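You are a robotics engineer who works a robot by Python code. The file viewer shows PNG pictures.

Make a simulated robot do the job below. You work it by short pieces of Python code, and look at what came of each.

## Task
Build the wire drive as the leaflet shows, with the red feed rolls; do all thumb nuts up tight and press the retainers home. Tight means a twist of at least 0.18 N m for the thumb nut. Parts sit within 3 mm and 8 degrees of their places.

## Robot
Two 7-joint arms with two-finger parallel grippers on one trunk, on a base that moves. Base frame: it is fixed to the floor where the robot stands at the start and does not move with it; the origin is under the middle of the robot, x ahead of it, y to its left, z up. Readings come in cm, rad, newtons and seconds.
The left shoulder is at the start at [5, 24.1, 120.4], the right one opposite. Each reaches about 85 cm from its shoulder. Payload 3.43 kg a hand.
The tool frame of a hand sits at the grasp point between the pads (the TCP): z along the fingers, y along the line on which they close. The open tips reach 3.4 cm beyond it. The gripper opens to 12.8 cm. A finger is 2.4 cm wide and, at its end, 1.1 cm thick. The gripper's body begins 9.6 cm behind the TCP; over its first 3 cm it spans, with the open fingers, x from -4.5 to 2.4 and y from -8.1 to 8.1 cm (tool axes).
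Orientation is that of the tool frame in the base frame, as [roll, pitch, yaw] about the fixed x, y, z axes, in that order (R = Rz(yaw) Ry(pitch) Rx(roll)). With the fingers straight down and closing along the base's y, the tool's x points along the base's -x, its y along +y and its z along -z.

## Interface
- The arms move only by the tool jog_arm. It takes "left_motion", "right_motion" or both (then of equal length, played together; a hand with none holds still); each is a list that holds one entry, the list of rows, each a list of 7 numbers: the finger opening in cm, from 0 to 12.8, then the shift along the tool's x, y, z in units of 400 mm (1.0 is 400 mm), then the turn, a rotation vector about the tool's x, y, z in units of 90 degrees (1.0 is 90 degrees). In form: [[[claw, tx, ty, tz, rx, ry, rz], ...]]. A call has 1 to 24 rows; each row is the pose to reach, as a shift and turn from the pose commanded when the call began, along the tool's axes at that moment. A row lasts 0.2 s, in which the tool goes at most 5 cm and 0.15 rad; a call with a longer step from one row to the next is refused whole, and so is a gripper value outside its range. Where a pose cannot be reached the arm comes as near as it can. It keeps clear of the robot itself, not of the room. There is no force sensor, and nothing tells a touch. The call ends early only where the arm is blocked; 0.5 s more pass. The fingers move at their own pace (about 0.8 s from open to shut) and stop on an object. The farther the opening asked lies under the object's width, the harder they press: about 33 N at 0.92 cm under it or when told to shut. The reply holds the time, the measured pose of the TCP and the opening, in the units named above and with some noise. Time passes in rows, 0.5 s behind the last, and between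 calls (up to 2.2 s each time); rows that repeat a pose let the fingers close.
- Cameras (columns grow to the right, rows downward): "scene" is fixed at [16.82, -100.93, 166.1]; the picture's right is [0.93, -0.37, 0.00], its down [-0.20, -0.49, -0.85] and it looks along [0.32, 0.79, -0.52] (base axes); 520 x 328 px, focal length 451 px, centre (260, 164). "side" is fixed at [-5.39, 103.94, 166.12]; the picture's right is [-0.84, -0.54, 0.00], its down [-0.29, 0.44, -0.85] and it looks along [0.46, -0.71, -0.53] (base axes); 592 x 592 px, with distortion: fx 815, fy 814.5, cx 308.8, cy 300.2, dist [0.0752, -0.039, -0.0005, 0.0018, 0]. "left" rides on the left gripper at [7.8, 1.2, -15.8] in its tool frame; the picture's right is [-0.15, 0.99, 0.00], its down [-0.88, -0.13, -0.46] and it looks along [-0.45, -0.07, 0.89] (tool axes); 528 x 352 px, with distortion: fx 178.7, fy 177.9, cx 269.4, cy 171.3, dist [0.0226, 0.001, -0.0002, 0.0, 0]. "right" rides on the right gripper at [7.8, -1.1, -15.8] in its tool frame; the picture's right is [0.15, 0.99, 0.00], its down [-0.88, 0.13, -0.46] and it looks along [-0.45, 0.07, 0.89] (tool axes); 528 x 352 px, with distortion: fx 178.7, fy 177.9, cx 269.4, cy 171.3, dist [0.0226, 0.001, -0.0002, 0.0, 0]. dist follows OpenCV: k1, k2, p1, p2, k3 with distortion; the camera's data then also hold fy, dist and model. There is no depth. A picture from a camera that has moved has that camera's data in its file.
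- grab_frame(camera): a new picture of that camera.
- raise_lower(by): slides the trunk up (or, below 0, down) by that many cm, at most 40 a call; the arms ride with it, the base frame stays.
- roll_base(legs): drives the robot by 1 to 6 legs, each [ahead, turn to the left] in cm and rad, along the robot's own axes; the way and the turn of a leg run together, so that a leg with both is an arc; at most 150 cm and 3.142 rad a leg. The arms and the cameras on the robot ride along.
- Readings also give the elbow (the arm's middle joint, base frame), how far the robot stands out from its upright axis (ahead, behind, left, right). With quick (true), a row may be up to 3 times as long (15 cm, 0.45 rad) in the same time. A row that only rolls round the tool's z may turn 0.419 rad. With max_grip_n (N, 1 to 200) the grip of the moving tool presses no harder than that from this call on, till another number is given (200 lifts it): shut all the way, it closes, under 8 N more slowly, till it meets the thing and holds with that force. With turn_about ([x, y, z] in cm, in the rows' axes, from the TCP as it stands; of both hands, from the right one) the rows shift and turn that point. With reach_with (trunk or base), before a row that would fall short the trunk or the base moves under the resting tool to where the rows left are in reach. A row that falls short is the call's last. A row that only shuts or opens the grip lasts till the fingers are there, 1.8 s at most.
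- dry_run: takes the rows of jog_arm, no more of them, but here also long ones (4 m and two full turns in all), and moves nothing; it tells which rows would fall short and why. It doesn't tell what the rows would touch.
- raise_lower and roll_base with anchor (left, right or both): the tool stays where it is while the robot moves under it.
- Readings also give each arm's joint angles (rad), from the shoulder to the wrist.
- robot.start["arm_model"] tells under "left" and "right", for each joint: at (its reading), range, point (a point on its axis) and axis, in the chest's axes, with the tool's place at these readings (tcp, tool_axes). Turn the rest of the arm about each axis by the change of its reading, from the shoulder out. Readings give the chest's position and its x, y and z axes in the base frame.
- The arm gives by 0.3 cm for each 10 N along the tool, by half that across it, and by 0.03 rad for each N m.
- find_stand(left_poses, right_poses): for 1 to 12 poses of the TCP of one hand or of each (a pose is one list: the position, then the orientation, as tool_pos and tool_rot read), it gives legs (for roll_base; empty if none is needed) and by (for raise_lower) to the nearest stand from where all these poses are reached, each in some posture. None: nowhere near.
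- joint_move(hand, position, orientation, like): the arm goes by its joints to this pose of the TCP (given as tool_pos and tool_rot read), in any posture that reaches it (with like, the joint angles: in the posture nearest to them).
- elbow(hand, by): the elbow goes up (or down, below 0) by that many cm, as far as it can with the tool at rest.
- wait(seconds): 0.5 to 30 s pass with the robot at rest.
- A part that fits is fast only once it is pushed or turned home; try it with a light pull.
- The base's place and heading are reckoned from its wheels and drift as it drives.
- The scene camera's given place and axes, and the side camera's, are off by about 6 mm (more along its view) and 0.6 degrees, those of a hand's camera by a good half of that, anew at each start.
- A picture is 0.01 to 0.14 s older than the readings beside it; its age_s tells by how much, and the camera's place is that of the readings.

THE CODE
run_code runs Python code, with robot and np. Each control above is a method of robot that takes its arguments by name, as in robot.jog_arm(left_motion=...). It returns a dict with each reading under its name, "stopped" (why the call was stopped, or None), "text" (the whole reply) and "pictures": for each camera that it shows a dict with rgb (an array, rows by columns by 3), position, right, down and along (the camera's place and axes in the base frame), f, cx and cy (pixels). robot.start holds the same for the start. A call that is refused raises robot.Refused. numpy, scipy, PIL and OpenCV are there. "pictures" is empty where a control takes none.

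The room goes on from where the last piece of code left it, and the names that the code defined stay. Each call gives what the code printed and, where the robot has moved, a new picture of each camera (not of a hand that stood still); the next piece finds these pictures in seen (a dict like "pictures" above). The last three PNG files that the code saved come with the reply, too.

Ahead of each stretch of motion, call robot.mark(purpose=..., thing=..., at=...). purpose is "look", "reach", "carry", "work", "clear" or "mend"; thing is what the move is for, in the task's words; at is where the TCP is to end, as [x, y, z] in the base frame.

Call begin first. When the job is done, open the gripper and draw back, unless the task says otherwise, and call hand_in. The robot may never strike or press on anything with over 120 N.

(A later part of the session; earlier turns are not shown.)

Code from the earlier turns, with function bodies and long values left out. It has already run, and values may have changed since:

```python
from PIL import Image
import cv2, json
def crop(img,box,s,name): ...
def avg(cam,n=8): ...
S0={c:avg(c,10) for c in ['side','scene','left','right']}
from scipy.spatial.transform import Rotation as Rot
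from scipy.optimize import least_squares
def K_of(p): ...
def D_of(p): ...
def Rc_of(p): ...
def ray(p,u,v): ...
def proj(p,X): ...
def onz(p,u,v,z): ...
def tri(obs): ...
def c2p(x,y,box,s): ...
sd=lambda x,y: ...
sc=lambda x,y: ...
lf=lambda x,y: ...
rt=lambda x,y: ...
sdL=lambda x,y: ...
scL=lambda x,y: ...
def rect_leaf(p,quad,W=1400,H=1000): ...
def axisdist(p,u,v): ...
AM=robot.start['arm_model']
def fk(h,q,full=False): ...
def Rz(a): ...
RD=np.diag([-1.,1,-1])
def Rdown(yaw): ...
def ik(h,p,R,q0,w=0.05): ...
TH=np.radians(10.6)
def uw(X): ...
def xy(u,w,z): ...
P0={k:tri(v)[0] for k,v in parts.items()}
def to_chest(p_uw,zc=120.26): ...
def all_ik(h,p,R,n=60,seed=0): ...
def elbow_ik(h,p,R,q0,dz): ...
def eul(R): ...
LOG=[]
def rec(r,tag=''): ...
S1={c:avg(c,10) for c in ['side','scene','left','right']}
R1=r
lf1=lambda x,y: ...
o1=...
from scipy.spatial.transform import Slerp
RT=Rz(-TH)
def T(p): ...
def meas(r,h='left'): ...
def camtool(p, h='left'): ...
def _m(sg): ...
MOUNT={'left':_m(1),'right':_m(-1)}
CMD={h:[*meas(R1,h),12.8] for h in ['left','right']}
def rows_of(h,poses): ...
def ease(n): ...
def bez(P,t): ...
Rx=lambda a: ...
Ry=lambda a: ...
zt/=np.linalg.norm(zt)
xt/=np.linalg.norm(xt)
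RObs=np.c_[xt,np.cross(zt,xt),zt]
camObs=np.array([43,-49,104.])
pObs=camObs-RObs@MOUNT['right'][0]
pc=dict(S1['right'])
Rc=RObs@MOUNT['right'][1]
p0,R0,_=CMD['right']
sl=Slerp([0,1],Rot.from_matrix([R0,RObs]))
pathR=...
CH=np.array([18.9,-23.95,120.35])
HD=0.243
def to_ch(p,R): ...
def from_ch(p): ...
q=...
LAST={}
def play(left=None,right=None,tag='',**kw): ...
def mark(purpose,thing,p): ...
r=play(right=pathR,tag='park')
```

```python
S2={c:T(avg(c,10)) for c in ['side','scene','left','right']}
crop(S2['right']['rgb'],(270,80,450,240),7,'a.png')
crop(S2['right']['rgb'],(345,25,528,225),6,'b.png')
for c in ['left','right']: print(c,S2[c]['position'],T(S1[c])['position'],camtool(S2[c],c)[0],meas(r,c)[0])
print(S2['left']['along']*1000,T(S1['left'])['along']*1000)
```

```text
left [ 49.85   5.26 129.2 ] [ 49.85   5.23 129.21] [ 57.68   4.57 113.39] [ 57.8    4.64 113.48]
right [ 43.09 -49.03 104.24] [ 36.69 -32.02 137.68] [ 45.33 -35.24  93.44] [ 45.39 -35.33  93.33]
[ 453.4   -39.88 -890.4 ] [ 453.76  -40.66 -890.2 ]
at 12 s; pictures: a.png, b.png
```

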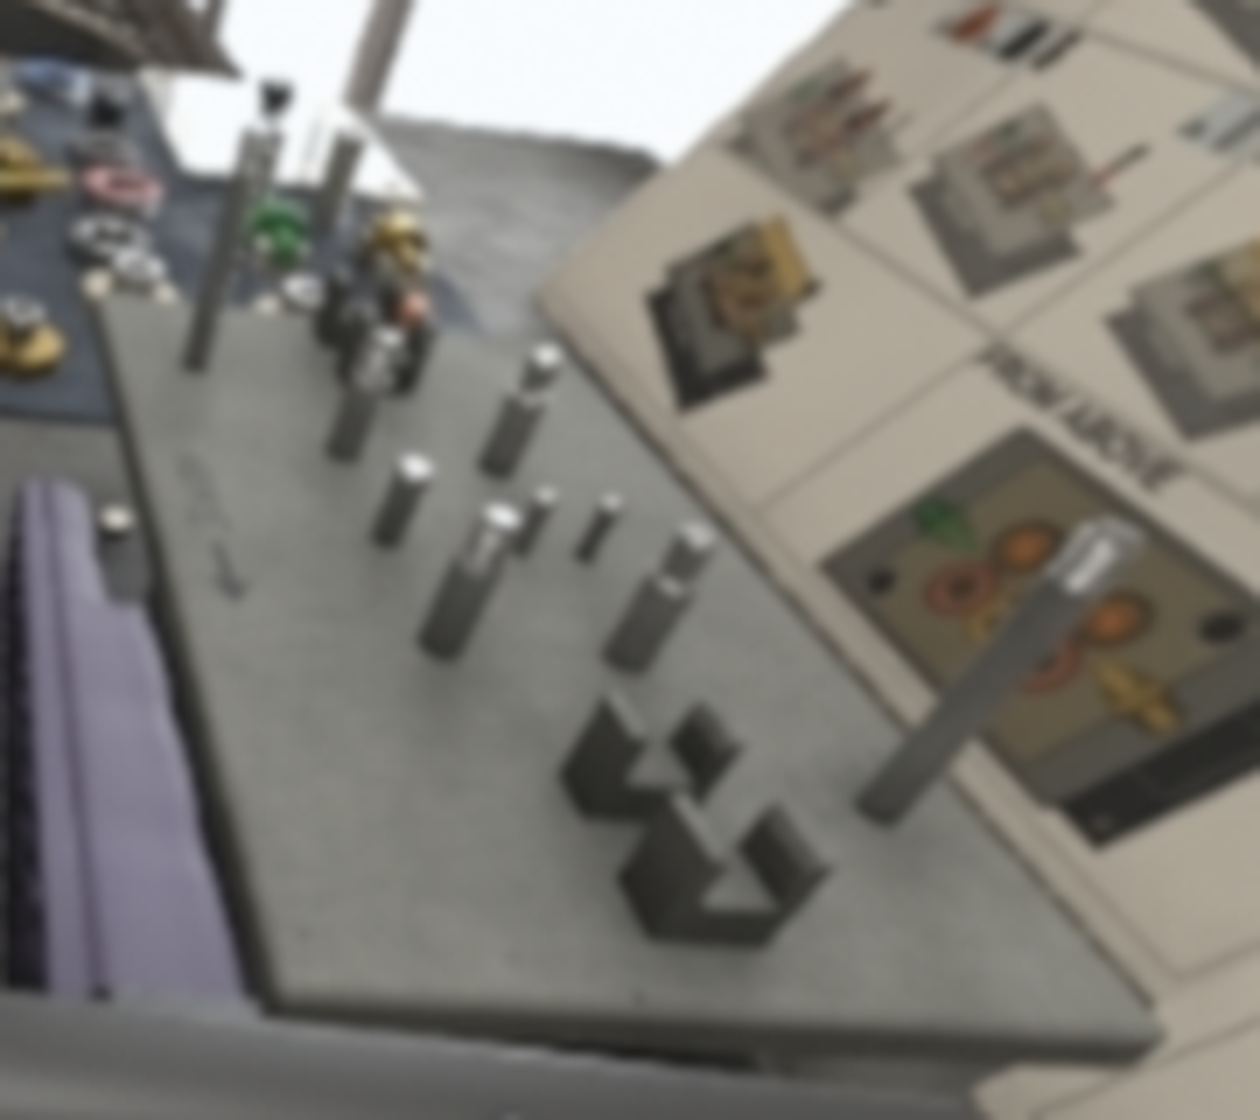

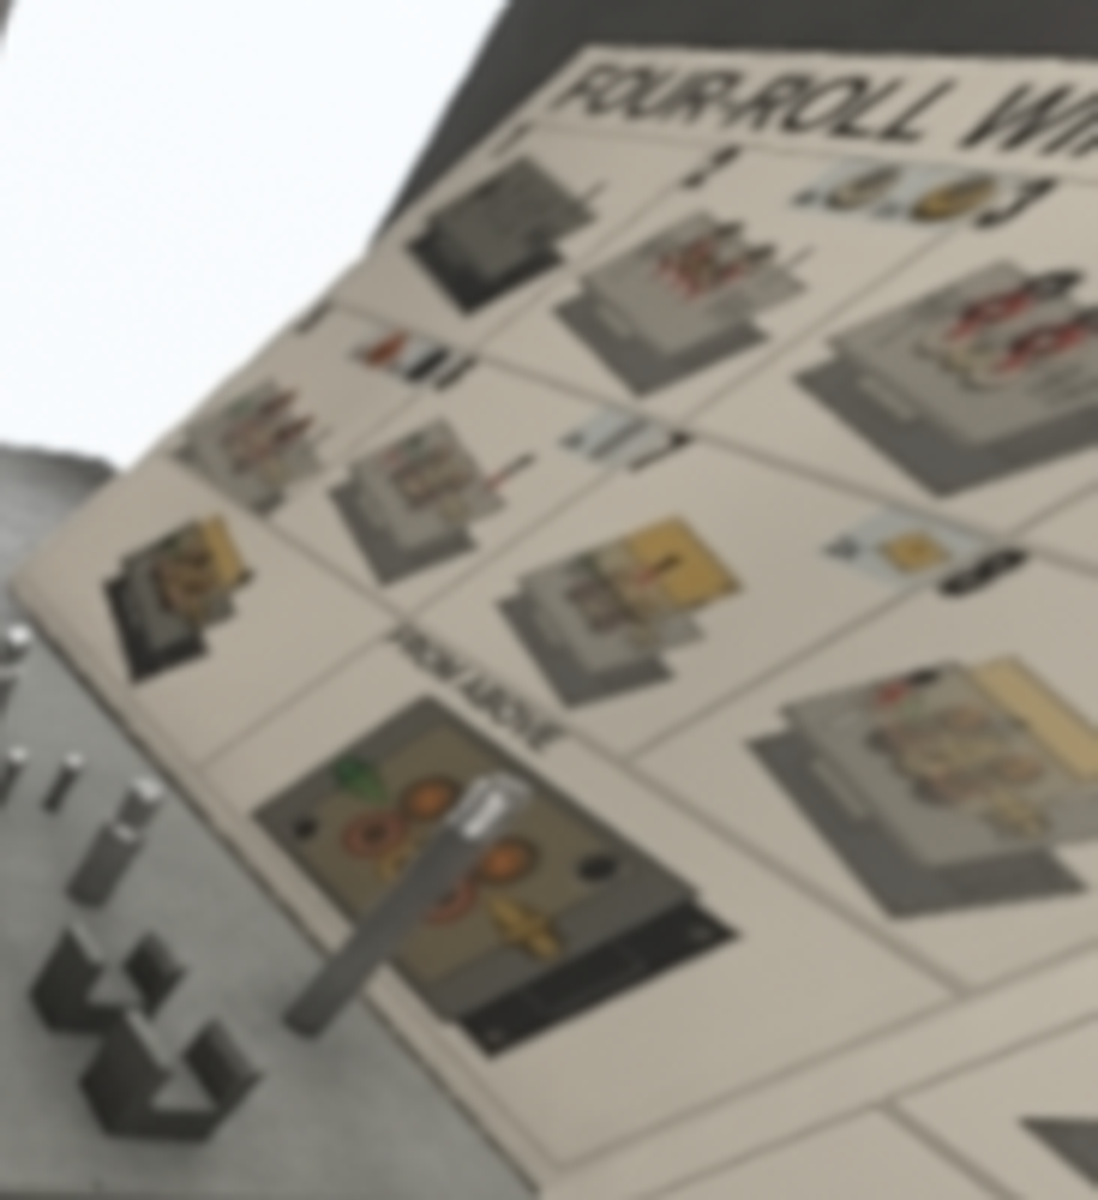

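```python
pH=np.array([49.3,26.4,96.0])
q0=np.array(r['left_joint angles'])
for dz in [-4,0,3]:
    qn,e=elbow_ik('left',*to_ch(pH,RD),np.array([1.7,1.3,-2.0,1.6,1.5,-1.3,.3]),dz);print(dz,qn,e)
qn,e=elbow_ik('left',*to_ch(pH,RD),np.array([1.7,1.3,-2.0,1.6,1.5,-1.3,.3]),-2)
for t in np.linspace(0,1,9):
    a,B,pts,_=fk('left',q0+(qn-q0)*t,True);print(from_ch(a),B[:,2],from_ch(pts[3]))
```

```text
-4 [ 0.34  1.43 -0.24  1.72  1.45 -1.69  0.12] 8.321867605107122e-05
0 [ 1.62  1.53 -1.65  1.72  1.57 -1.55  0.13] 4.403027048267196e-06
3 [ 2.49  1.49 -2.57  1.72  1.62 -1.49  0.13] 0.004997052398416419
[ 57.77   4.75 113.19] [ 0.  0. -1.] [ 32.09  20.35 135.54]
[ 56.82  12.22 113.87] [ 0.05  0.06 -1.  ] [ 28.1   22.33 135.64]
[ 54.84  18.68 113.63] [ 0.07  0.1  -0.99] [ 24.39  24.08 134.73]
[ 52.4   23.77 112.23] [ 0.07  0.11 -0.99] [ 21.24  25.55 132.91]
[ 50.1   27.29 109.74] [ 0.06  0.1  -0.99] [ 18.86  26.73 130.37]
[ 48.45  29.17 106.43] [ 0.05  0.07 -1.  ] [ 17.44  27.61 127.36]
[ 47.73  29.5  102.73] [ 0.03  0.04 -1.  ] [ 17.05  28.17 124.16]
[48.05 28.47 99.12] [ 0.01  0.01 -1.  ] [ 17.7   28.4  121.07]
[49.3 26.4 96. ] [-0. -0. -1.] [ 19.32  28.31 118.38]
at 12 s; pictures: none, as the robot has not moved
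```

```python
mark('reach','gear',pH)
r=rec(robot.joint_move(hand='left',position=list(RT.T@pH),orientation=list(eul(RT.T@RD)),like=[1.62,1.53,-1.65,1.72,1.57,-1.55,0.13]),'jm');print(r['text'])
CMD['left']=[pH.copy(),RD.copy(),12.8]
V=[]
def view(tag,n=6):
    p=T(avg('left',n));p['tag']=tag;p['cmd']=[CMD['left'][0].copy(),CMD['left'][1].copy(),CMD['left'][2]];p['r']=LOG[-1][1];V.append(p)
    a,A=camtool(p);b,Bm=meas(p['r']);c=CMD['left']
    print(f"V{len(V)-1} {tag} cmd",c[0],'cam-cmd',a-c[0],'tcp-cmd',b-c[0],'rot mrad',Rot.from_matrix(A@c[1].T).as_rotvec()*1000,'gap',p['r']['left_finger_gap'],'q',p['r']['left_joint angles'])
    return p
S2['left'].update(tag='high',r=LOG[1][1],cmd=None);V.append(S2['left'])
p=view('hoverD')
crop(p['rgb'],(40,30,400,230),3.5,'a.png')
```

```text
t: 16.9
left_tool_pos: [43.58, 34.99, 95.88]
left_tool_rot: [-3.14, 0.0, -2.952]
left_finger_gap: 12.8
left_joint angles: [1.126, 1.522, -1.138, 1.716, 1.55, -1.56, 0.134]
left_elbow: [13.57, 31.57, 119.76]
right_tool_pos: [51.11, -26.42, 93.31]
right_tool_rot: [-3.133, -1.365, 1.668]
right_finger_gap: 0.35
right_joint angles: [0.607, 1.307, -1.372, 2.135, -0.209, 0.517, -2.162]
right_elbow: [42.55, -73.17, 112.82]
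trunk travel left (down, up): [-37.5, 2.6]
robot x, y, heading: [19.05, -24.01, 0.244]
stands out: [42.8, 28.0, 60.2, 60.0]
chest position: [18.86, -23.95, 120.51]
chest axes: [[0.9705, 0.2409, 0.0], [-0.2409, 0.9705, 0.0], [0.0, 0.0, 1.0]]
V1 hoverD cmd [49.3 26.4 96. ] cam-cmd [ 0.04 -0.15 -0.07] tcp-cmd [-0.03 -0.02 -0.12] rot mrad [-2.6   1.77  7.34] gap 12.8 q [1.126, 1.522, -1.138, 1.716, 1.55, -1.56, 0.134]
at 17 s; pictures: scene, left, side, a.png
```

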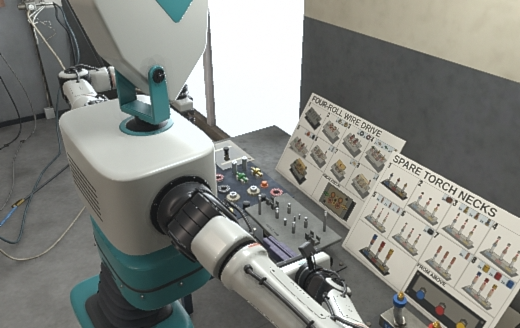

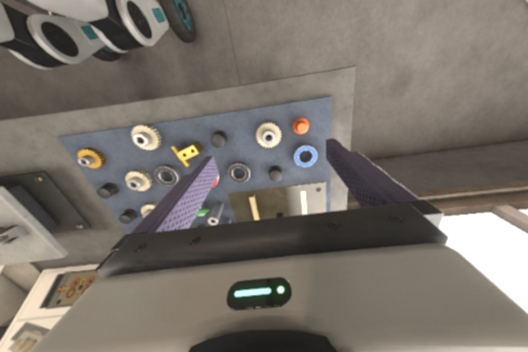

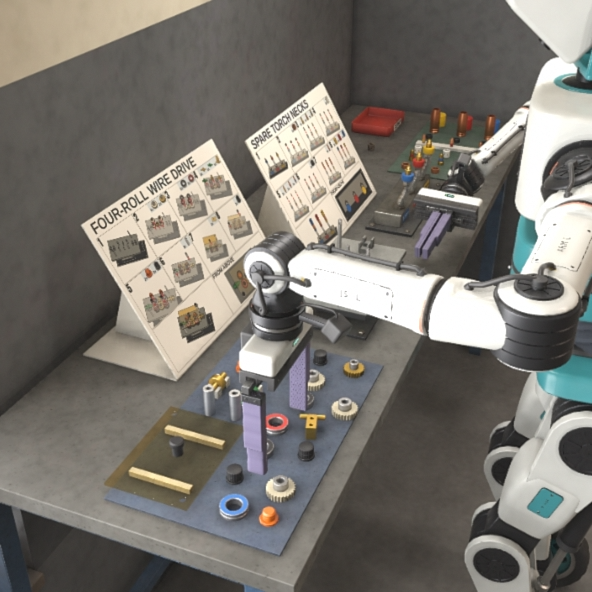

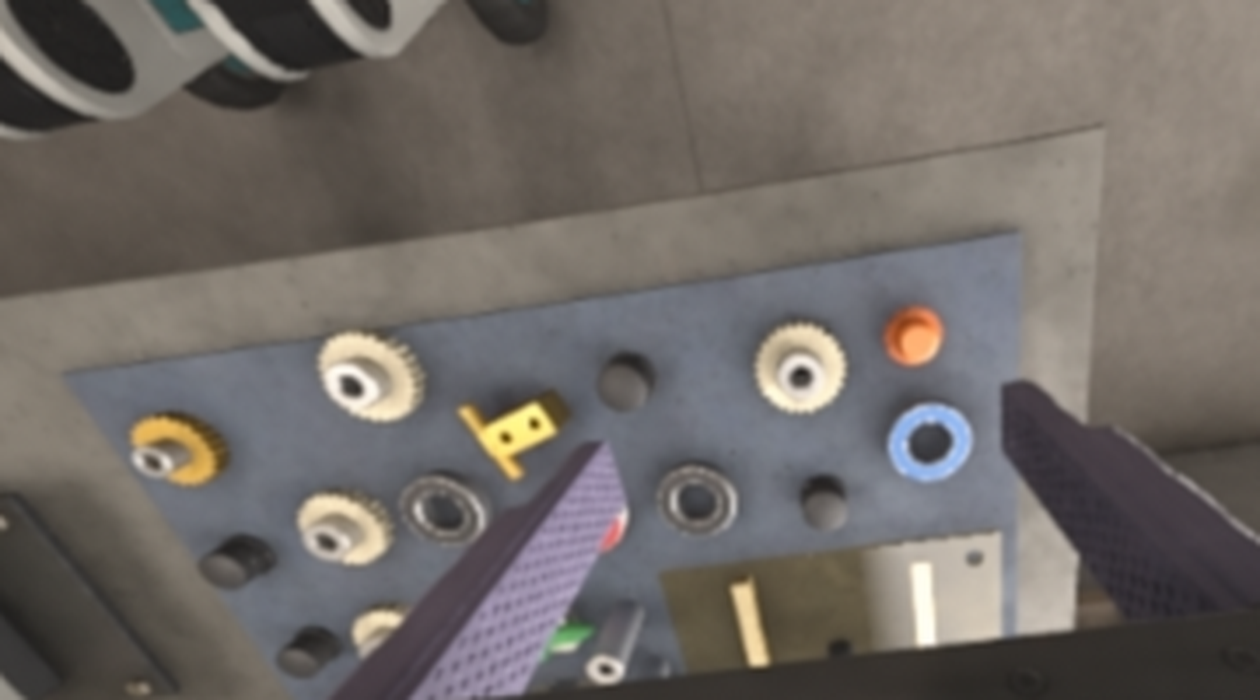

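```python
lf2=lambda x,y:(V[1],c2p(x,y,(40,30),3.5)); lf1=lambda x,y:(V[0],c2p(x,y,(40,30),3.5))
for k,a,b in [('pinion',(647,178),(153,461)),('gearA',(814,120),(351,385)),('gearB',(748,259),(328,541)),('gearD',(1141,131),(801,376)),('blue',(1213,199),(931,442)),('grey2',(1024,245),(697,500)),('sp1',(947,369),(606,669)),('matNR',(584,110),(66,376)),('matNL',(1312,26),(1020,232)),('Th1',(913,170),(505,437)),('Th2',(938,160),(534,424)),('covh',(1222,305),(975,558))]:
    print(k,*tri([lf1(*a),lf2(*b)]))
from PIL import ImageDraw
def top(p,u0,w0,z,half=4,ppc=100,hw=None,grid=1,marks=(),gain=1.0):
    hw=hw or half;n=int(2*half*ppc);m=int(2*hw*ppc)
    uu=u0+half-(np.arange(n)+.5)/ppc;ww=w0+hw-(np.arange(m)+.5)/ppc
    U,W=np.meshgrid(uu,ww,indexing='ij');px=proj(p,np.c_[U.ravel(),W.ravel(),np.full(U.size,z)]).astype(np.float32).reshape(n,m,2)
    im=Image.fromarray(np.clip(gain*cv2.remap(p['rgbf'],px[...,0],px[...,1],cv2.INTER_LANCZOS4),0,255).astype(np.uint8));d=ImageDraw.Draw(im)
    f=lambda u,w:((w0+hw-w)*ppc,(u0+half-u)*ppc)
    if grid:
        for u in np.arange(np.ceil(u0-half),u0+half,grid):
            for w in np.arange(np.ceil(w0-hw),w0+hw,grid):
                x,y=f(u,w);d.line([x-3,y,x+3,y],fill=(0,255,255));d.line([x,y-3,x,y+3],fill=(0,255,255))
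            d.text((2,f(u,0)[1]-5),f'{u:.0f}',fill=(255,255,0))
        for w in np.arange(np.ceil(w0-hw),w0+hw,grid): d.text((f(0,w)[0]-6,2),f'{w:.0f}',fill=(255,255,0))
    for mk in marks:
        x,y=f(mk[0],mk[1]);rr=mk[2]*ppc;d.ellipse([x-rr,y-rr,x+rr,y+rr],outline=(255,0,255))
    return im
def hcat(ims,name):
    W=sum(i.width for i in ims);H=max(i.height for i in ims);o=Image.new('RGB',(W,H));x=0
    for i in ims:o.paste(i,(x,0));x+=i.width
    o.save(name);return o
def zoom(p,box,s,gain=1.0):
    x0,y0,x1,y1=box;M=np.array([[1/s,0,x0+.5/s-.5],[0,1/s,y0+.5/s-.5]])
    return Image.fromarray(np.clip(gain*cv2.warpAffine(p['rgbf'],M,(int((x1-x0)*s),int((y1-y0)*s)),flags=cv2.INTER_LANCZOS4|cv2.WARP_INVERSE_MAP),0,255).astype(np.uint8))
hcat([zoom(V[1],(245,110,295,160),12),zoom(V[1],(118,115,168,165),12)],'a.png')
hcat([zoom(V[1],(180,145,230,205),12),zoom(V[1],(318,130,378,190),12)],'b.png')
hcat([zoom(S2['side'],(255,465,305,515),12),zoom(S2['side'],(325,385,375,435),12)],'c.png')
```

```text
pinion [49.24 -4.65 84.35] [array([0.3, 0.5]), array([-0.7, -0.5])]
gearA [46.99  6.15 84.45] [array([0.1, 0.3]), array([-0.3, -0.4])]
gearB [54.55  1.1  84.32] [array([0.2, 0.3]), array([-0.4, -0.4])]
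gearD [49.4  26.05 84.34] [array([0. , 0.1]), array([-0.1, -0.1])]
blue [53.77 31.77 83.44] [array([0.2, 0.2]), array([-0.2, -0.2])]
grey2 [55.4  19.79 83.31] [array([0. , 0.1]), array([-0.1, -0.1])]
sp1 [62.49 14.01 87.08] [array([0.2, 0.3]), array([-0.3, -0.3])]
matNR [45.19 -8.26 82.32] [array([0.4, 0.9]), array([-1.1, -0.9])]
matNL [44.99 36.24 82.14] [array([0.2, 0.3]), array([-0.3, -0.4])]
Th1 [50.22 12.12 84.71] [array([0.1, 0.3]), array([-0.3, -0.3])]
Th2 [49.8  13.66 84.72] [array([0.1, 0.2]), array([-0.2, -0.3])]
covh [60.65 33.69 83.69] [array([0.2, 0.1]), array([-0.2, -0.2])]
at 17 s; pictures: a.png, b.png, c.png
```

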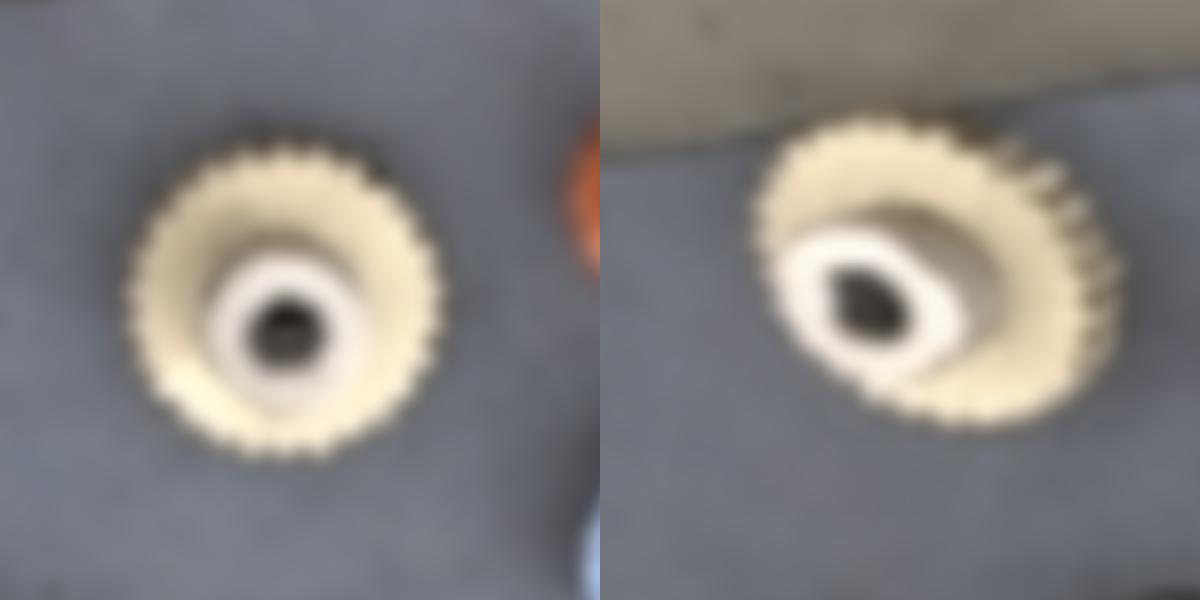

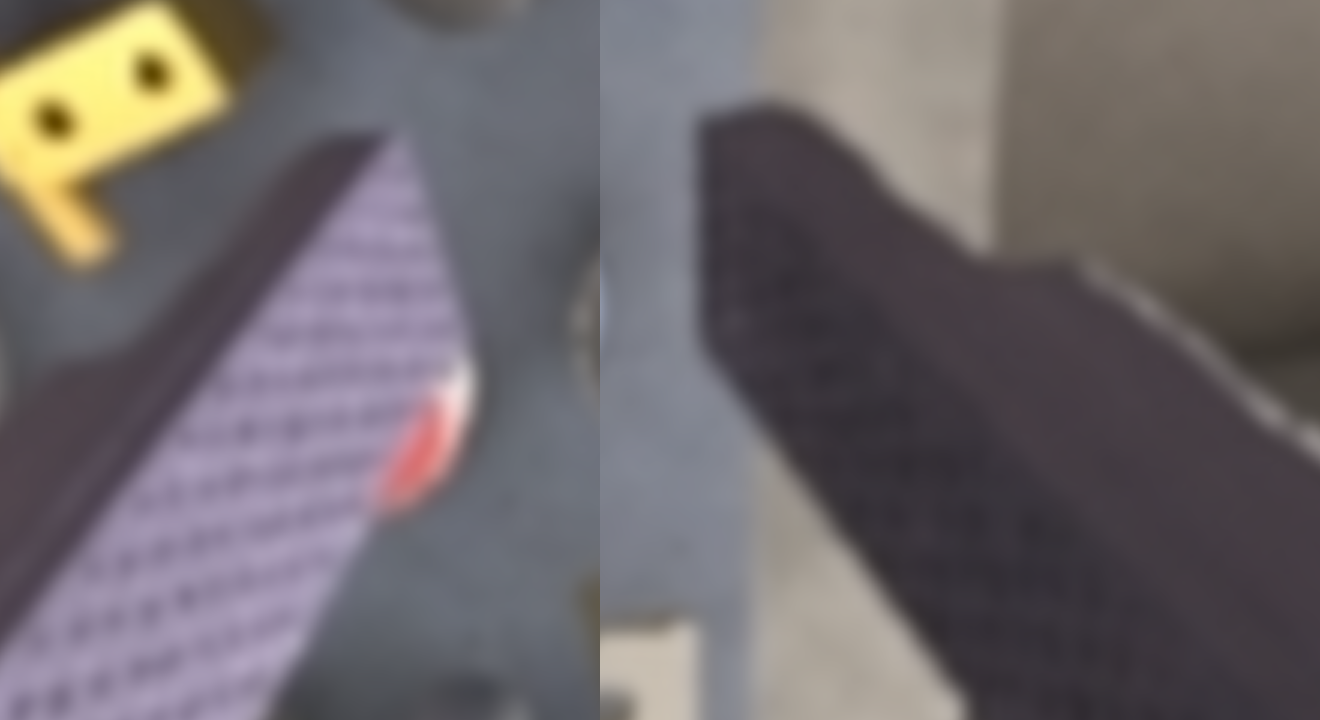

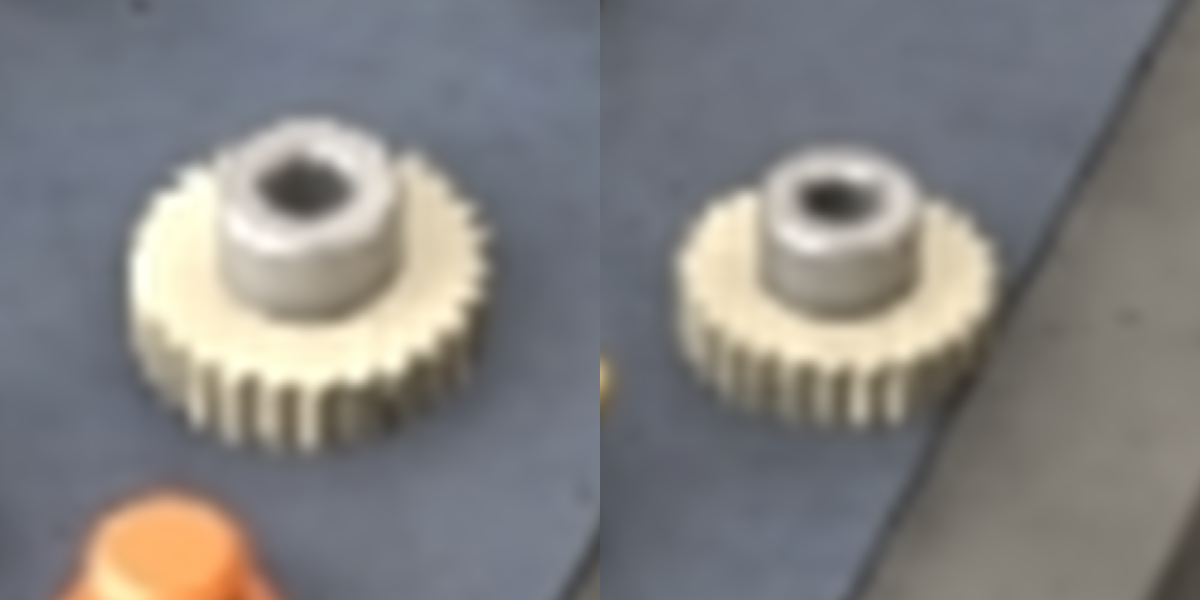

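```python
def toolcam(d,h='left'):
    p=dict(S2[h]);R=MOUNT[h][1]@Rot.from_rotvec(d[3:6]).as_matrix();p.update(position=MOUNT[h][0]+d[:3],right=R[:,0],down=R[:,1],along=R[:,2]);return p
tc=toolcam(np.zeros(6))
FT=[([1.2,-6.4,3.4],c2p(402,122,(180,145),12)),([-1.2,-6.4,3.4],c2p(472,348,(180,145),12)),([1.2,6.4,3.4],c2p(97,118,(318,130),12)),([-1.2,6.4,3.4],c2p(102,348,(318,130),12))]
for X,uv in FT: print(X,proj(tc,X),np.array(uv))
def ov(p,cam,box,s,lines,gain=1.):
    im=zoom(p,box,s,gain);d=ImageDraw.Draw(im)
    for L in lines:
        q=(np.atleast_2d(proj(cam,L))-box[:2]+.5)*s-.5
        if len(q)==1:d.ellipse([*(q[0]-2),*(q[0]+2)],outline=(255,0,0))
        else:d.line([tuple(x) for x in q],fill=(0,255,0))
    return im
def fing(g): return [[[1.2,s*g/2,-7],[1.2,s*g/2,-2],[1.2,s*g/2,3.4],[-1.2,s*g/2,3.4],[-1.2,s*g/2,-2],[-1.2,s*g/2,-7]] for s in (-1,1)]
ov(V[1],tc,(120,125,420,245),4.5,fing(12.8),1.3).save('a.png')
ov(V[0],tc,(120,125,420,245),4.5,fing(12.8),1.3).save('b.png')
```

```text
[1.2, -6.4, 3.4] [212.73 154.29] [213.04 154.71]
[-1.2, -6.4, 3.4] [218.55 172.53] [218.88 173.54]
[1.2, 6.4, 3.4] [325.34 138.24] [325.62 139.38]
[-1.2, 6.4, 3.4] [325.45 158.1 ] [326.04 158.54]
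at 17 s; pictures: a.png, b.png
```

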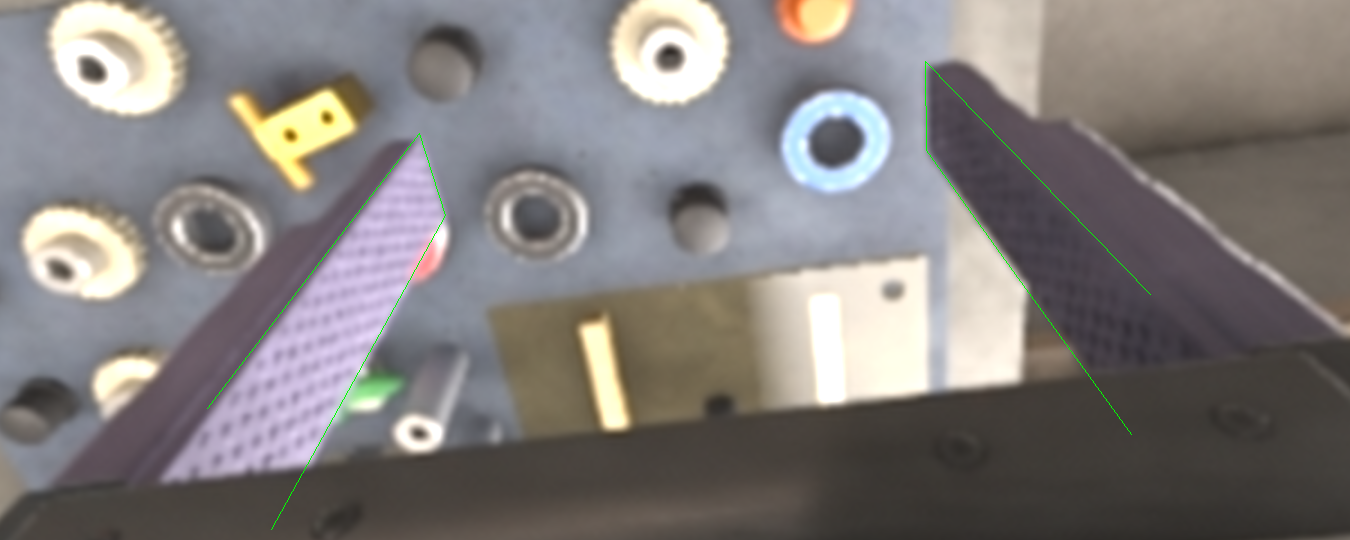

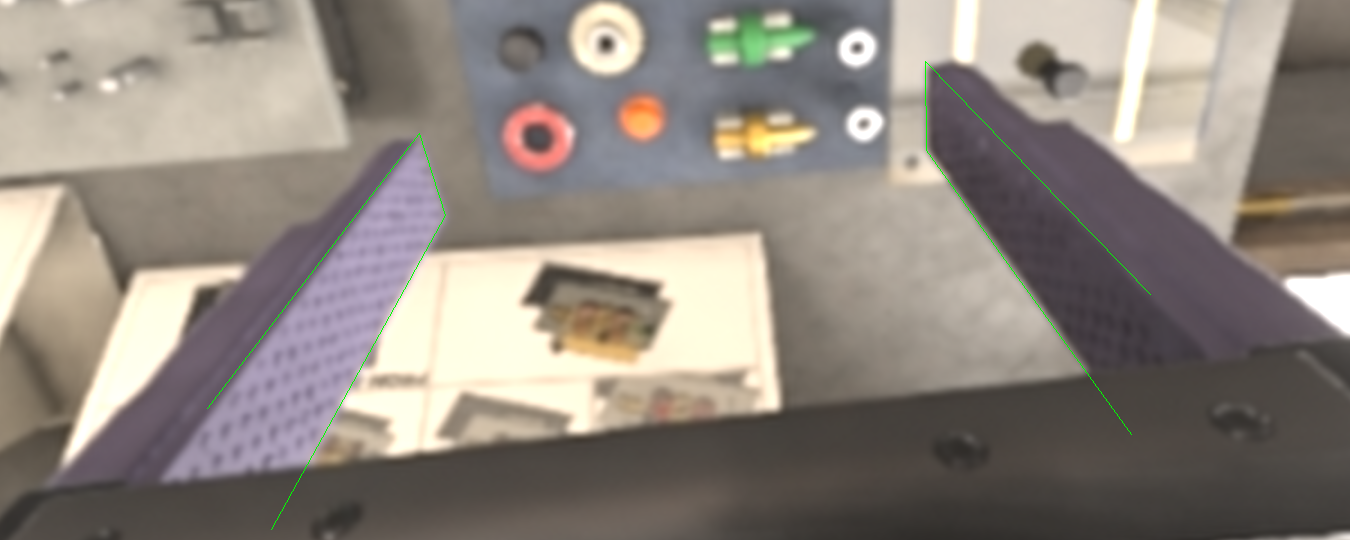

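```python
def yaw_of(R): return np.arctan2(-R[1,0],-R[0,0])
def line(p1,yaw=None,claw=None,n=None,v=2.5,via=None,R1=None,y0=None,cl=(0,1),yw=(0,1),start=None):
    p0,R0,c0=start or CMD['left'];p1=np.array(p1,float);c1=c0 if claw is None else claw
    P=[p0]+[np.array(x,float) for x in (via or [])]+[p1]
    tt=np.linspace(0,1,200);C=np.array([bez(P,t) for t in tt]);s=np.r_[0,np.cumsum(np.linalg.norm(np.diff(C,axis=0),axis=1))]
    if R1 is None: R1=R0 if yaw is None else Rdown(yaw)
    rv=Rot.from_matrix(R1@R0.T).as_rotvec()
    if y0 is not None: rv=np.array([0,0,yaw-y0])
    ang=np.linalg.norm(rv)
    n=n or int(max(2,np.ceil(1.3*s[-1]/v),np.ceil(1.32*ang/0.145/(yw[1]-yw[0]))))
    out=[]
    for e in ease(n):
        t=np.interp(e*s[-1],s,tt) if s[-1]>1e-6 else e
        fy=np.clip((e-yw[0])/(yw[1]-yw[0]),0,1);fc=np.clip((e-cl[0])/(cl[1]-cl[0]),0,1)
        out.append((bez(P,t),Rot.from_rotvec(rv*fy).as_matrix()@R0,c0+(c1-c0)*fc))
    return out
mark('reach','gear',[49.4,26.1,86.9])
r=play(left=line([49.4,26.15,89.8],claw=4.4,n=6,cl=(0,.6)))
p=view('preD')
hcat([zoom(p,(225,110,315,200),7),top(p,49.4,26.1,84.35,3,105)],'a.png')
```

```text
V2 preD cmd [49.4  26.15 89.8 ] cam-cmd [-0.01 -0.18 -0.02] tcp-cmd [-0.2  -0.19  0.  ] rot mrad [-0.61  2.61 -0.87] gap 4.41 q [1.018, 1.496, -1.206, 1.696, 1.508, -1.391, 0.138]
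at 19 s; pictures: scene, left, side, a.png
```

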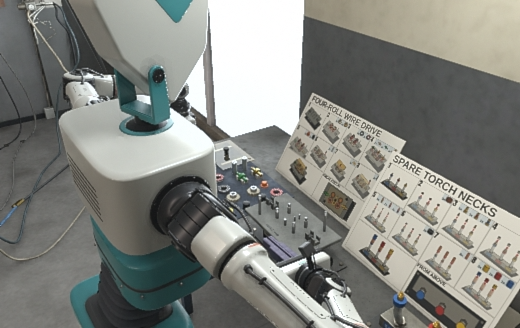

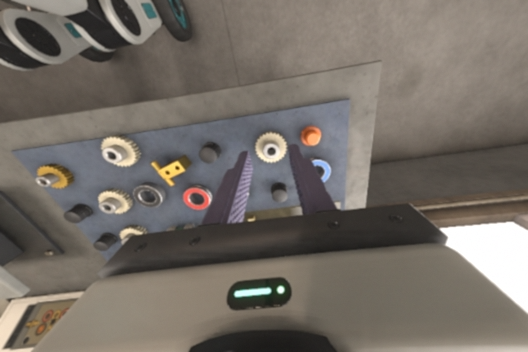

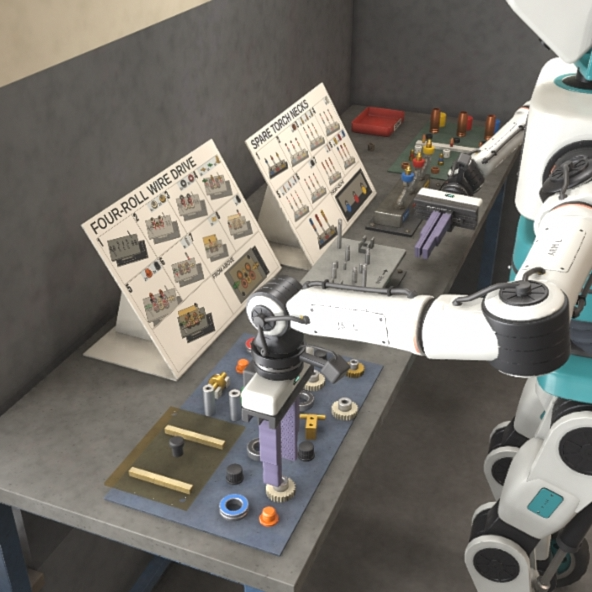

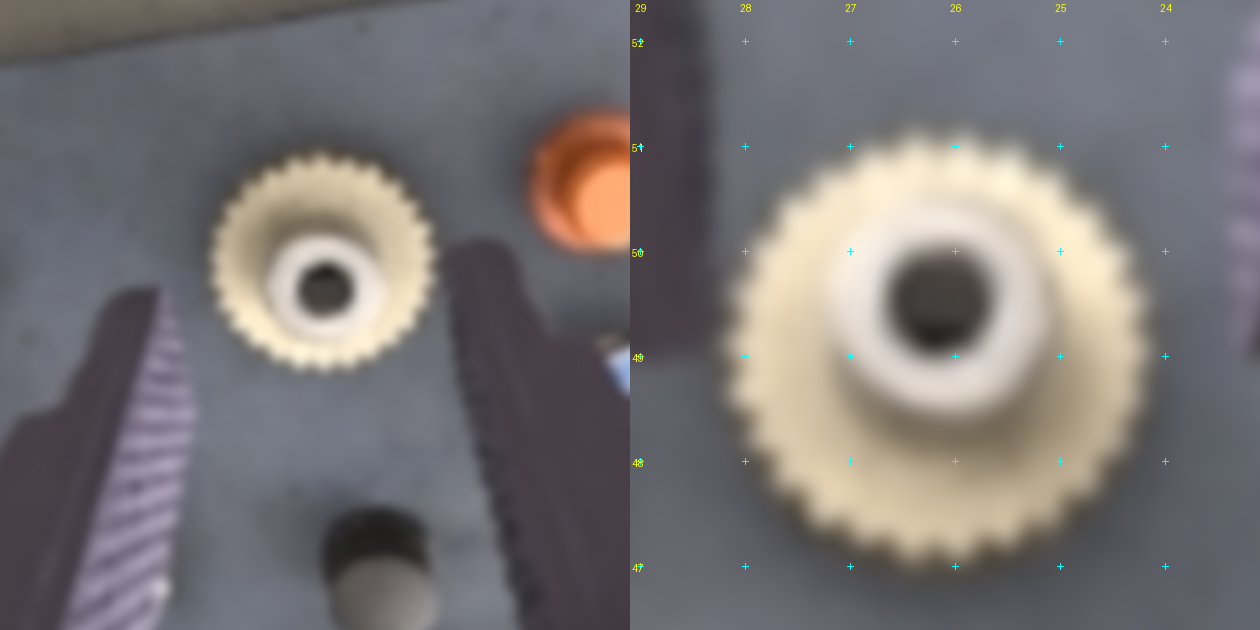

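```python
from scipy.ndimage import map_coordinates, gaussian_filter1d
GREY=np.array([1,1,1.])/3
def samp(p,X,wt=GREY):
    sh=X.shape[:-1];px=np.atleast_2d(proj(p,X.reshape(-1,3)));g=p['rgbf']@wt
    return map_coordinates(g,[px[:,1],px[:,0]],order=3,mode='nearest').reshape(sh)
def circ(p,c,r,pol,wt=GREY,band=0.25,arcs=None,fix=False,it=3,n=72):
    # pol=+1: brighter outside.  returns centre (on plane z), radius, rms
    c=np.array(c,float);a=np.linspace(0,2*np.pi,n,endpoint=False)
    if arcs: a=np.concatenate([np.radians(np.arange(x,y,360/n)) for x,y in arcs])
    D=np.c_[np.cos(a),np.sin(a),0*a];s=np.arange(-band,band+1e-6,0.01)
    for k in range(it):
        I=samp(p,c+D[:,None,:]*(r+s)[None,:,None],wt);g=pol*gaussian_filter1d(I,3,axis=1,order=1,mode='nearest')
        j=g.argmax(1);ok=(j>1)&(j<len(s)-2);st=g.max(1);ok&=st>0.3*np.median(st)
        E=(c+D*(r+s[j])[:,None])[ok,:2]
        if len(E)<6: return c,r,9
        f=lambda x:np.linalg.norm(E-x[:2],axis=1)-(r if fix else x[2])
        so=least_squares(f,[c[0],c[1],r],loss='cauchy',f_scale=0.03);c[:2]=so.x[:2];r=r if fix else so.x[2]
    return c,r,float(np.median(np.abs(so.fun))*1.48)
RED=np.array([1,-.5,-.5]);BLU=np.array([-1,0,1.])
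feat={'gearD':([49.45,26.1,84.35],.5,1,GREY),'gearA':([47,6.15,84.35],.5,1,GREY),'gearB':([54.55,1.1,84.35],.5,1,GREY),'pinion':([49.24,-4.65,84.35],.4,1,GREY),'gearC':([61.85,.35,84.35],.5,1,GREY),
'blue':([53.77,31.77,83.4],1.05,1,BLU),'red2':([55.6,13.8,83.4],1.05,1,RED),'red1':([67.5,-4.6,83.4],1.05,1,RED),'Th1':([50.22,12.12,84.7],.25,1,GREY),'Th2':([49.8,13.66,84.7],.25,1,GREY),'sp1':([62.49,14.01,87.08],.4,1,GREY),'sp2':([66.85,14.5,87.08],.4,1,GREY),'covh':([60.65,33.69,83.6],.45,1,GREY)}
vis={0:list(feat),1:['gearD','gearA','gearB','pinion','blue','Th1','Th2','sp1','covh'],2:['gearD','gearA','gearB','pinion','red2','Th1','Th2']}
OBS=[]
for i,ks in vis.items():
    for k in ks:
        c,rr,pol,wt=feat[k];c,rr,e=circ(V[i],c,rr,pol,wt);print(i,k,c,round(rr,2),round(e,3));OBS.append((i,k,proj(V[i],c)))
```

```text
0 gearD [49.36 25.98 84.35] 0.47 0.015
0 gearA [46.99  5.99 84.35] 0.44 0.03
0 gearB [54.5   0.95 84.35] 0.42 0.015
0 pinion [49.18 -4.75 84.35] 0.31 0.017
0 gearC [61.79  0.35 84.35] 0.4 0.029
0 blue [53.78 31.67 83.4 ] 1.16 0.034
0 red2 [55.59 13.63 83.4 ] 1.11 0.013
0 red1 [67.5  -4.72 83.4 ] 1.01 0.014
0 Th1 [50.2  11.95 84.7 ] 0.23 0.013
0 Th2 [49.76 13.52 84.7 ] 0.24 0.016
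0 sp1 [62.44 13.91 87.08] 0.3 0.015
0 sp2 [66.8  14.36 87.08] 0.31 0.015
0 covh [60.71 33.66 83.6 ] 0.46 0.025
1 gearD [49.47 26.04 84.35] 0.49 0.022
1 gearA [47.12  6.05 84.35] 0.5 0.015
1 gearB [54.67  1.05 84.35] 0.45 0.016
1 pinion [49.39 -4.68 84.35] 0.36 0.017
1 blue [53.89 31.72 83.4 ] 1.21 0.015
1 Th1 [50.3  12.15 84.7 ] 0.22 0.014
1 Th2 [49.82 13.67 84.7 ] 0.21 0.015
1 sp1 [62.57 14.01 87.08] 0.31 0.015
1 covh [60.76 33.72 83.6 ] 0.45 0.015
2 gearD [49.53 26.15 84.35] 0.52 0.014
2 gearA [47.14  6.2  84.35] 0.51 0.022
2 gearB [54.67  1.18 84.35] 0.46 0.027
2 pinion [49.41 -4.48 84.35] 0.37 0.025
2 red2 [55.8  13.81 83.4 ] 1.19 0.014
2 Th1 [50.32 12.29 84.7 ] 0.24 0.013
2 Th2 [49.86 13.8  84.7 ] 0.23 0.003
at 19 s; pictures: none, as the robot has not moved
```

```python
def hold(claw=None,n=1):
    p,R,c=CMD['left'];return [(p.copy(),R.copy(),c if claw is None else claw)]*n
pg=np.array([49.45,26.28,86.85])
mark('reach','gear',pg)
path=line(pg,claw=3.4,n=4);path+=[(pg,RD,0.8)]
r=play(left=path)
p=view('gripD')
c,rr,e=circ(p,[49.5,26.15,84.35],.5,1);print(c,rr,e)
hcat([zoom(p,(225,110,315,200),7),zoom(T(avg('side',4)),(250,445,320,515),9)],'a.png')
```

```text
V3 gripD cmd [49.45 26.28 86.85] cam-cmd [ 0.13 -0.17 -0.03] tcp-cmd [-0.02  0.07 -0.05] rot mrad [-2.78  6.49  3.23] gap 2.08 q [0.967, 1.464, -1.234, 1.655, 1.489, -1.318, 0.133]
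[49.54 26.14 84.35] 0.5523870234161449 0.031190164354121305
at 20 s; pictures: scene, left, side, a.png
```

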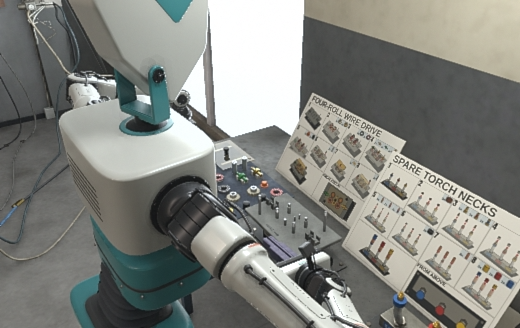

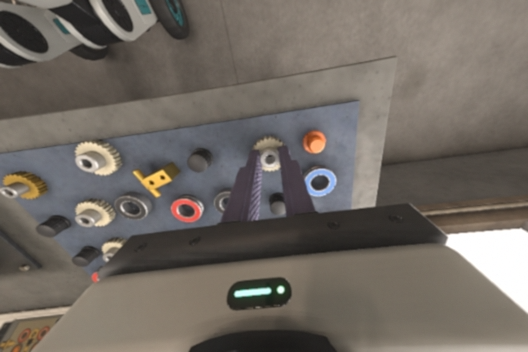

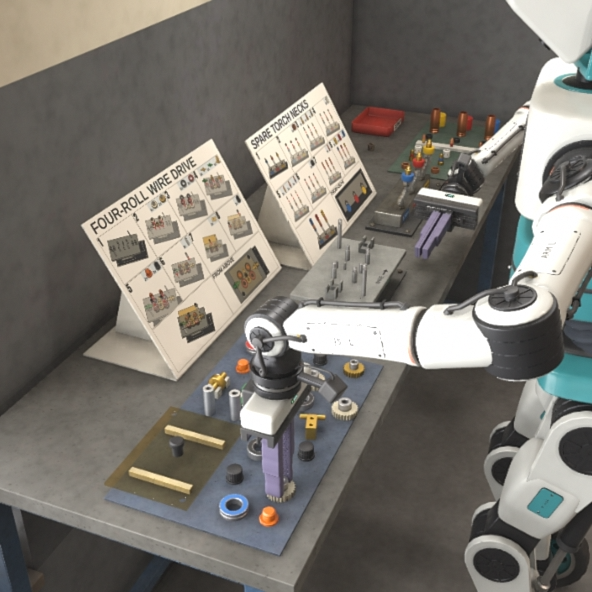

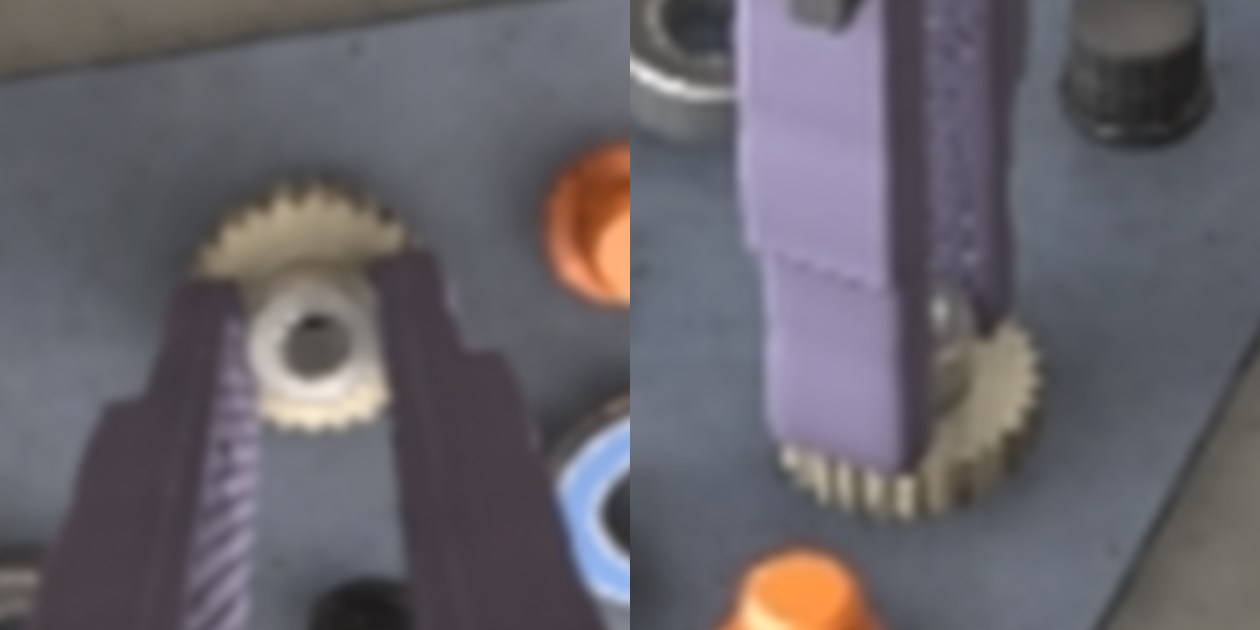

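```python
p1=np.array([57.5,-14.5,102.0])
path=line(p1,via=[pg+[0,0,9],pg+[4,-6,14],[56,0,102]],v=4.0);print(len(path))
d=robot.dry_run(left_motion=[rows_of('left',path)]);print(d['text'])
if 'every row' in d['text']:
    mark('carry','gear',[59.1,-22.3,94])
    r=play(left=path);p=view('carry1')
    zoom(p,(130,80,330,220),6).save('a.png')
```

```text
16
every row is in reach
V4 carry1 cmd [ 57.5 -14.5 102. ] cam-cmd [-0.02  0.18 -0.1 ] tcp-cmd [-0.03  0.08 -0.03] rot mrad [2.23 2.09 5.1 ] gap 2.07 q [1.525, 0.51, -1.368, 1.775, 1.569, -1.758, 1.204]
at 24 s; pictures: scene, left, side, a.png
```

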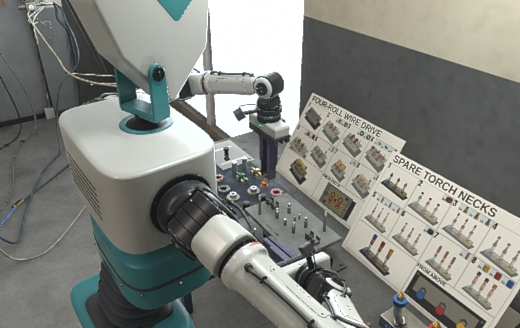

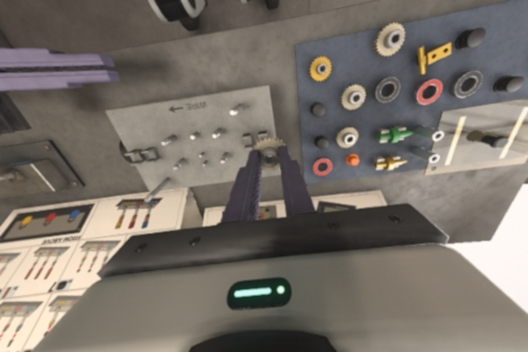

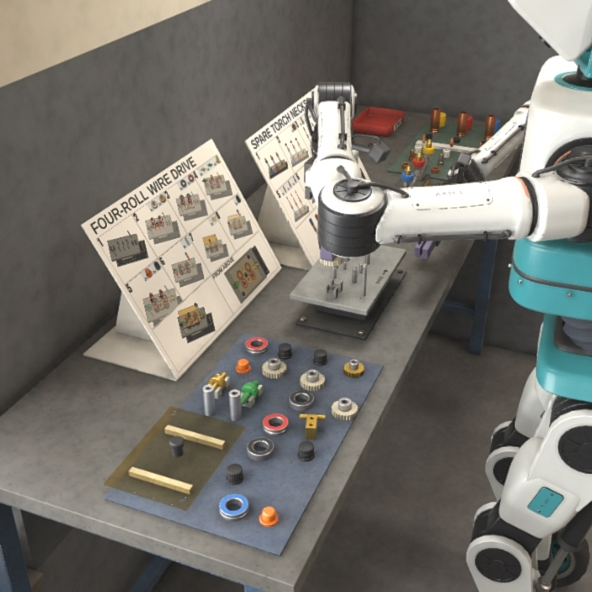

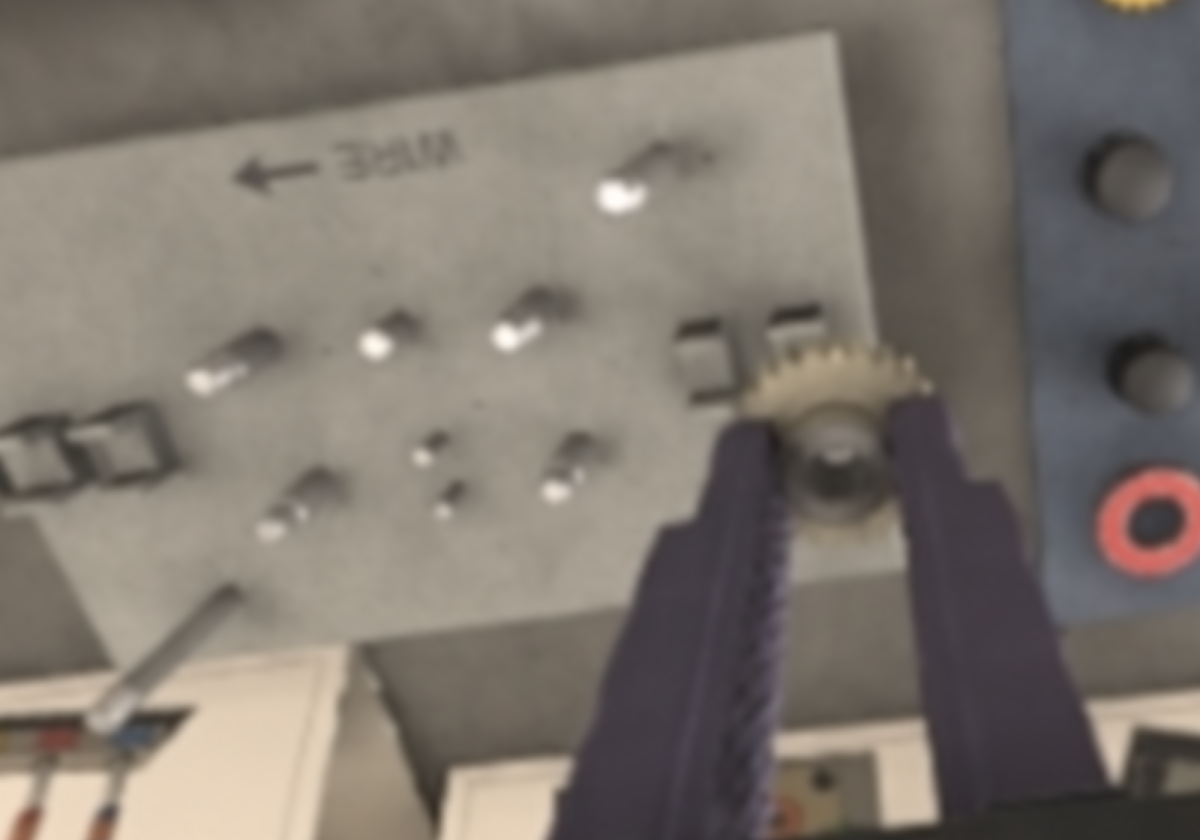

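```python
l4=lambda x,y:(V[4],c2p(x,y,(130,80),6)); rr_=lambda x,y:(S2['right'],c2p(x,y,(270,80),7)); s1=lambda x,y:(S2['side'],c2p(x,y,(280,205),8)); sc2=lambda x,y:(S2['scene'],c2p(x,y,(160,135),6))
PT={'NL':[l4(507,337),rr_(389,337)],'NR':[l4(201,381),rr_(502,516)],'FL':[l4(555,490),rr_(545,355)],'FR':[l4(270,528),rr_(697,536)],'mid':[l4(375,345),rr_(415,466)],'d1':[l4(423,456),rr_(544,494)],'d2':[l4(443,511),rr_(612,502)],
'studNL':[l4(612,198),rr_(257,135)],'studFR':[l4(99,718),rr_(1116,535)],'cNL':[l4(835,32),rr_(97,303)],'arrow':[l4(232,179),rr_(237,600)]}
for k,v in PT.items(): print(k,*tri(v))
hcat([zoom(V[4],(95,85,195,215),7)],'a.png')
```

```text
NL [ 55.5  -21.93  92.74] [array([ 0. , -0.5]), array([ 0.4, -0. ])]
NR [ 55.52 -29.48  92.66] [array([ 0.1, -0.7]), array([ 0.8, -0.1])]
FL [ 59.5  -21.85  92.71] [array([ 0.1, -0.6]), array([ 0.6, -0.1])]
FR [ 59.56 -29.42  92.6 ] [array([ 0.1, -0.5]), array([ 0.6, -0.1])]
mid [ 55.49 -25.66  91.45] [array([ 0.1, -0.8]), array([ 0.8, -0. ])]
d1 [ 58.68 -25.62  91.05] [array([ 0.1, -0.6]), array([ 0.7, -0.1])]
d2 [ 60.34 -25.61  91.02] [array([ 0.1, -0.6]), array([ 0.7, -0.1])]
studNL [ 52.31 -18.03  95.79] [array([ 0. , -1.3]), array([0.9, 0. ])]
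studFR [ 62.74 -33.48  95.74] [array([ 0.2, -0.3]), array([ 0.6, -0.2])]
cNL [ 50.19 -13.33  89.08] [array([ 0. , -1.1]), array([0.6, 0.1])]
arrow [ 51.36 -28.62  89.51] [array([-0.1, -0.9]), array([0.9, 0.1])]
at 24 s; pictures: a.png
```

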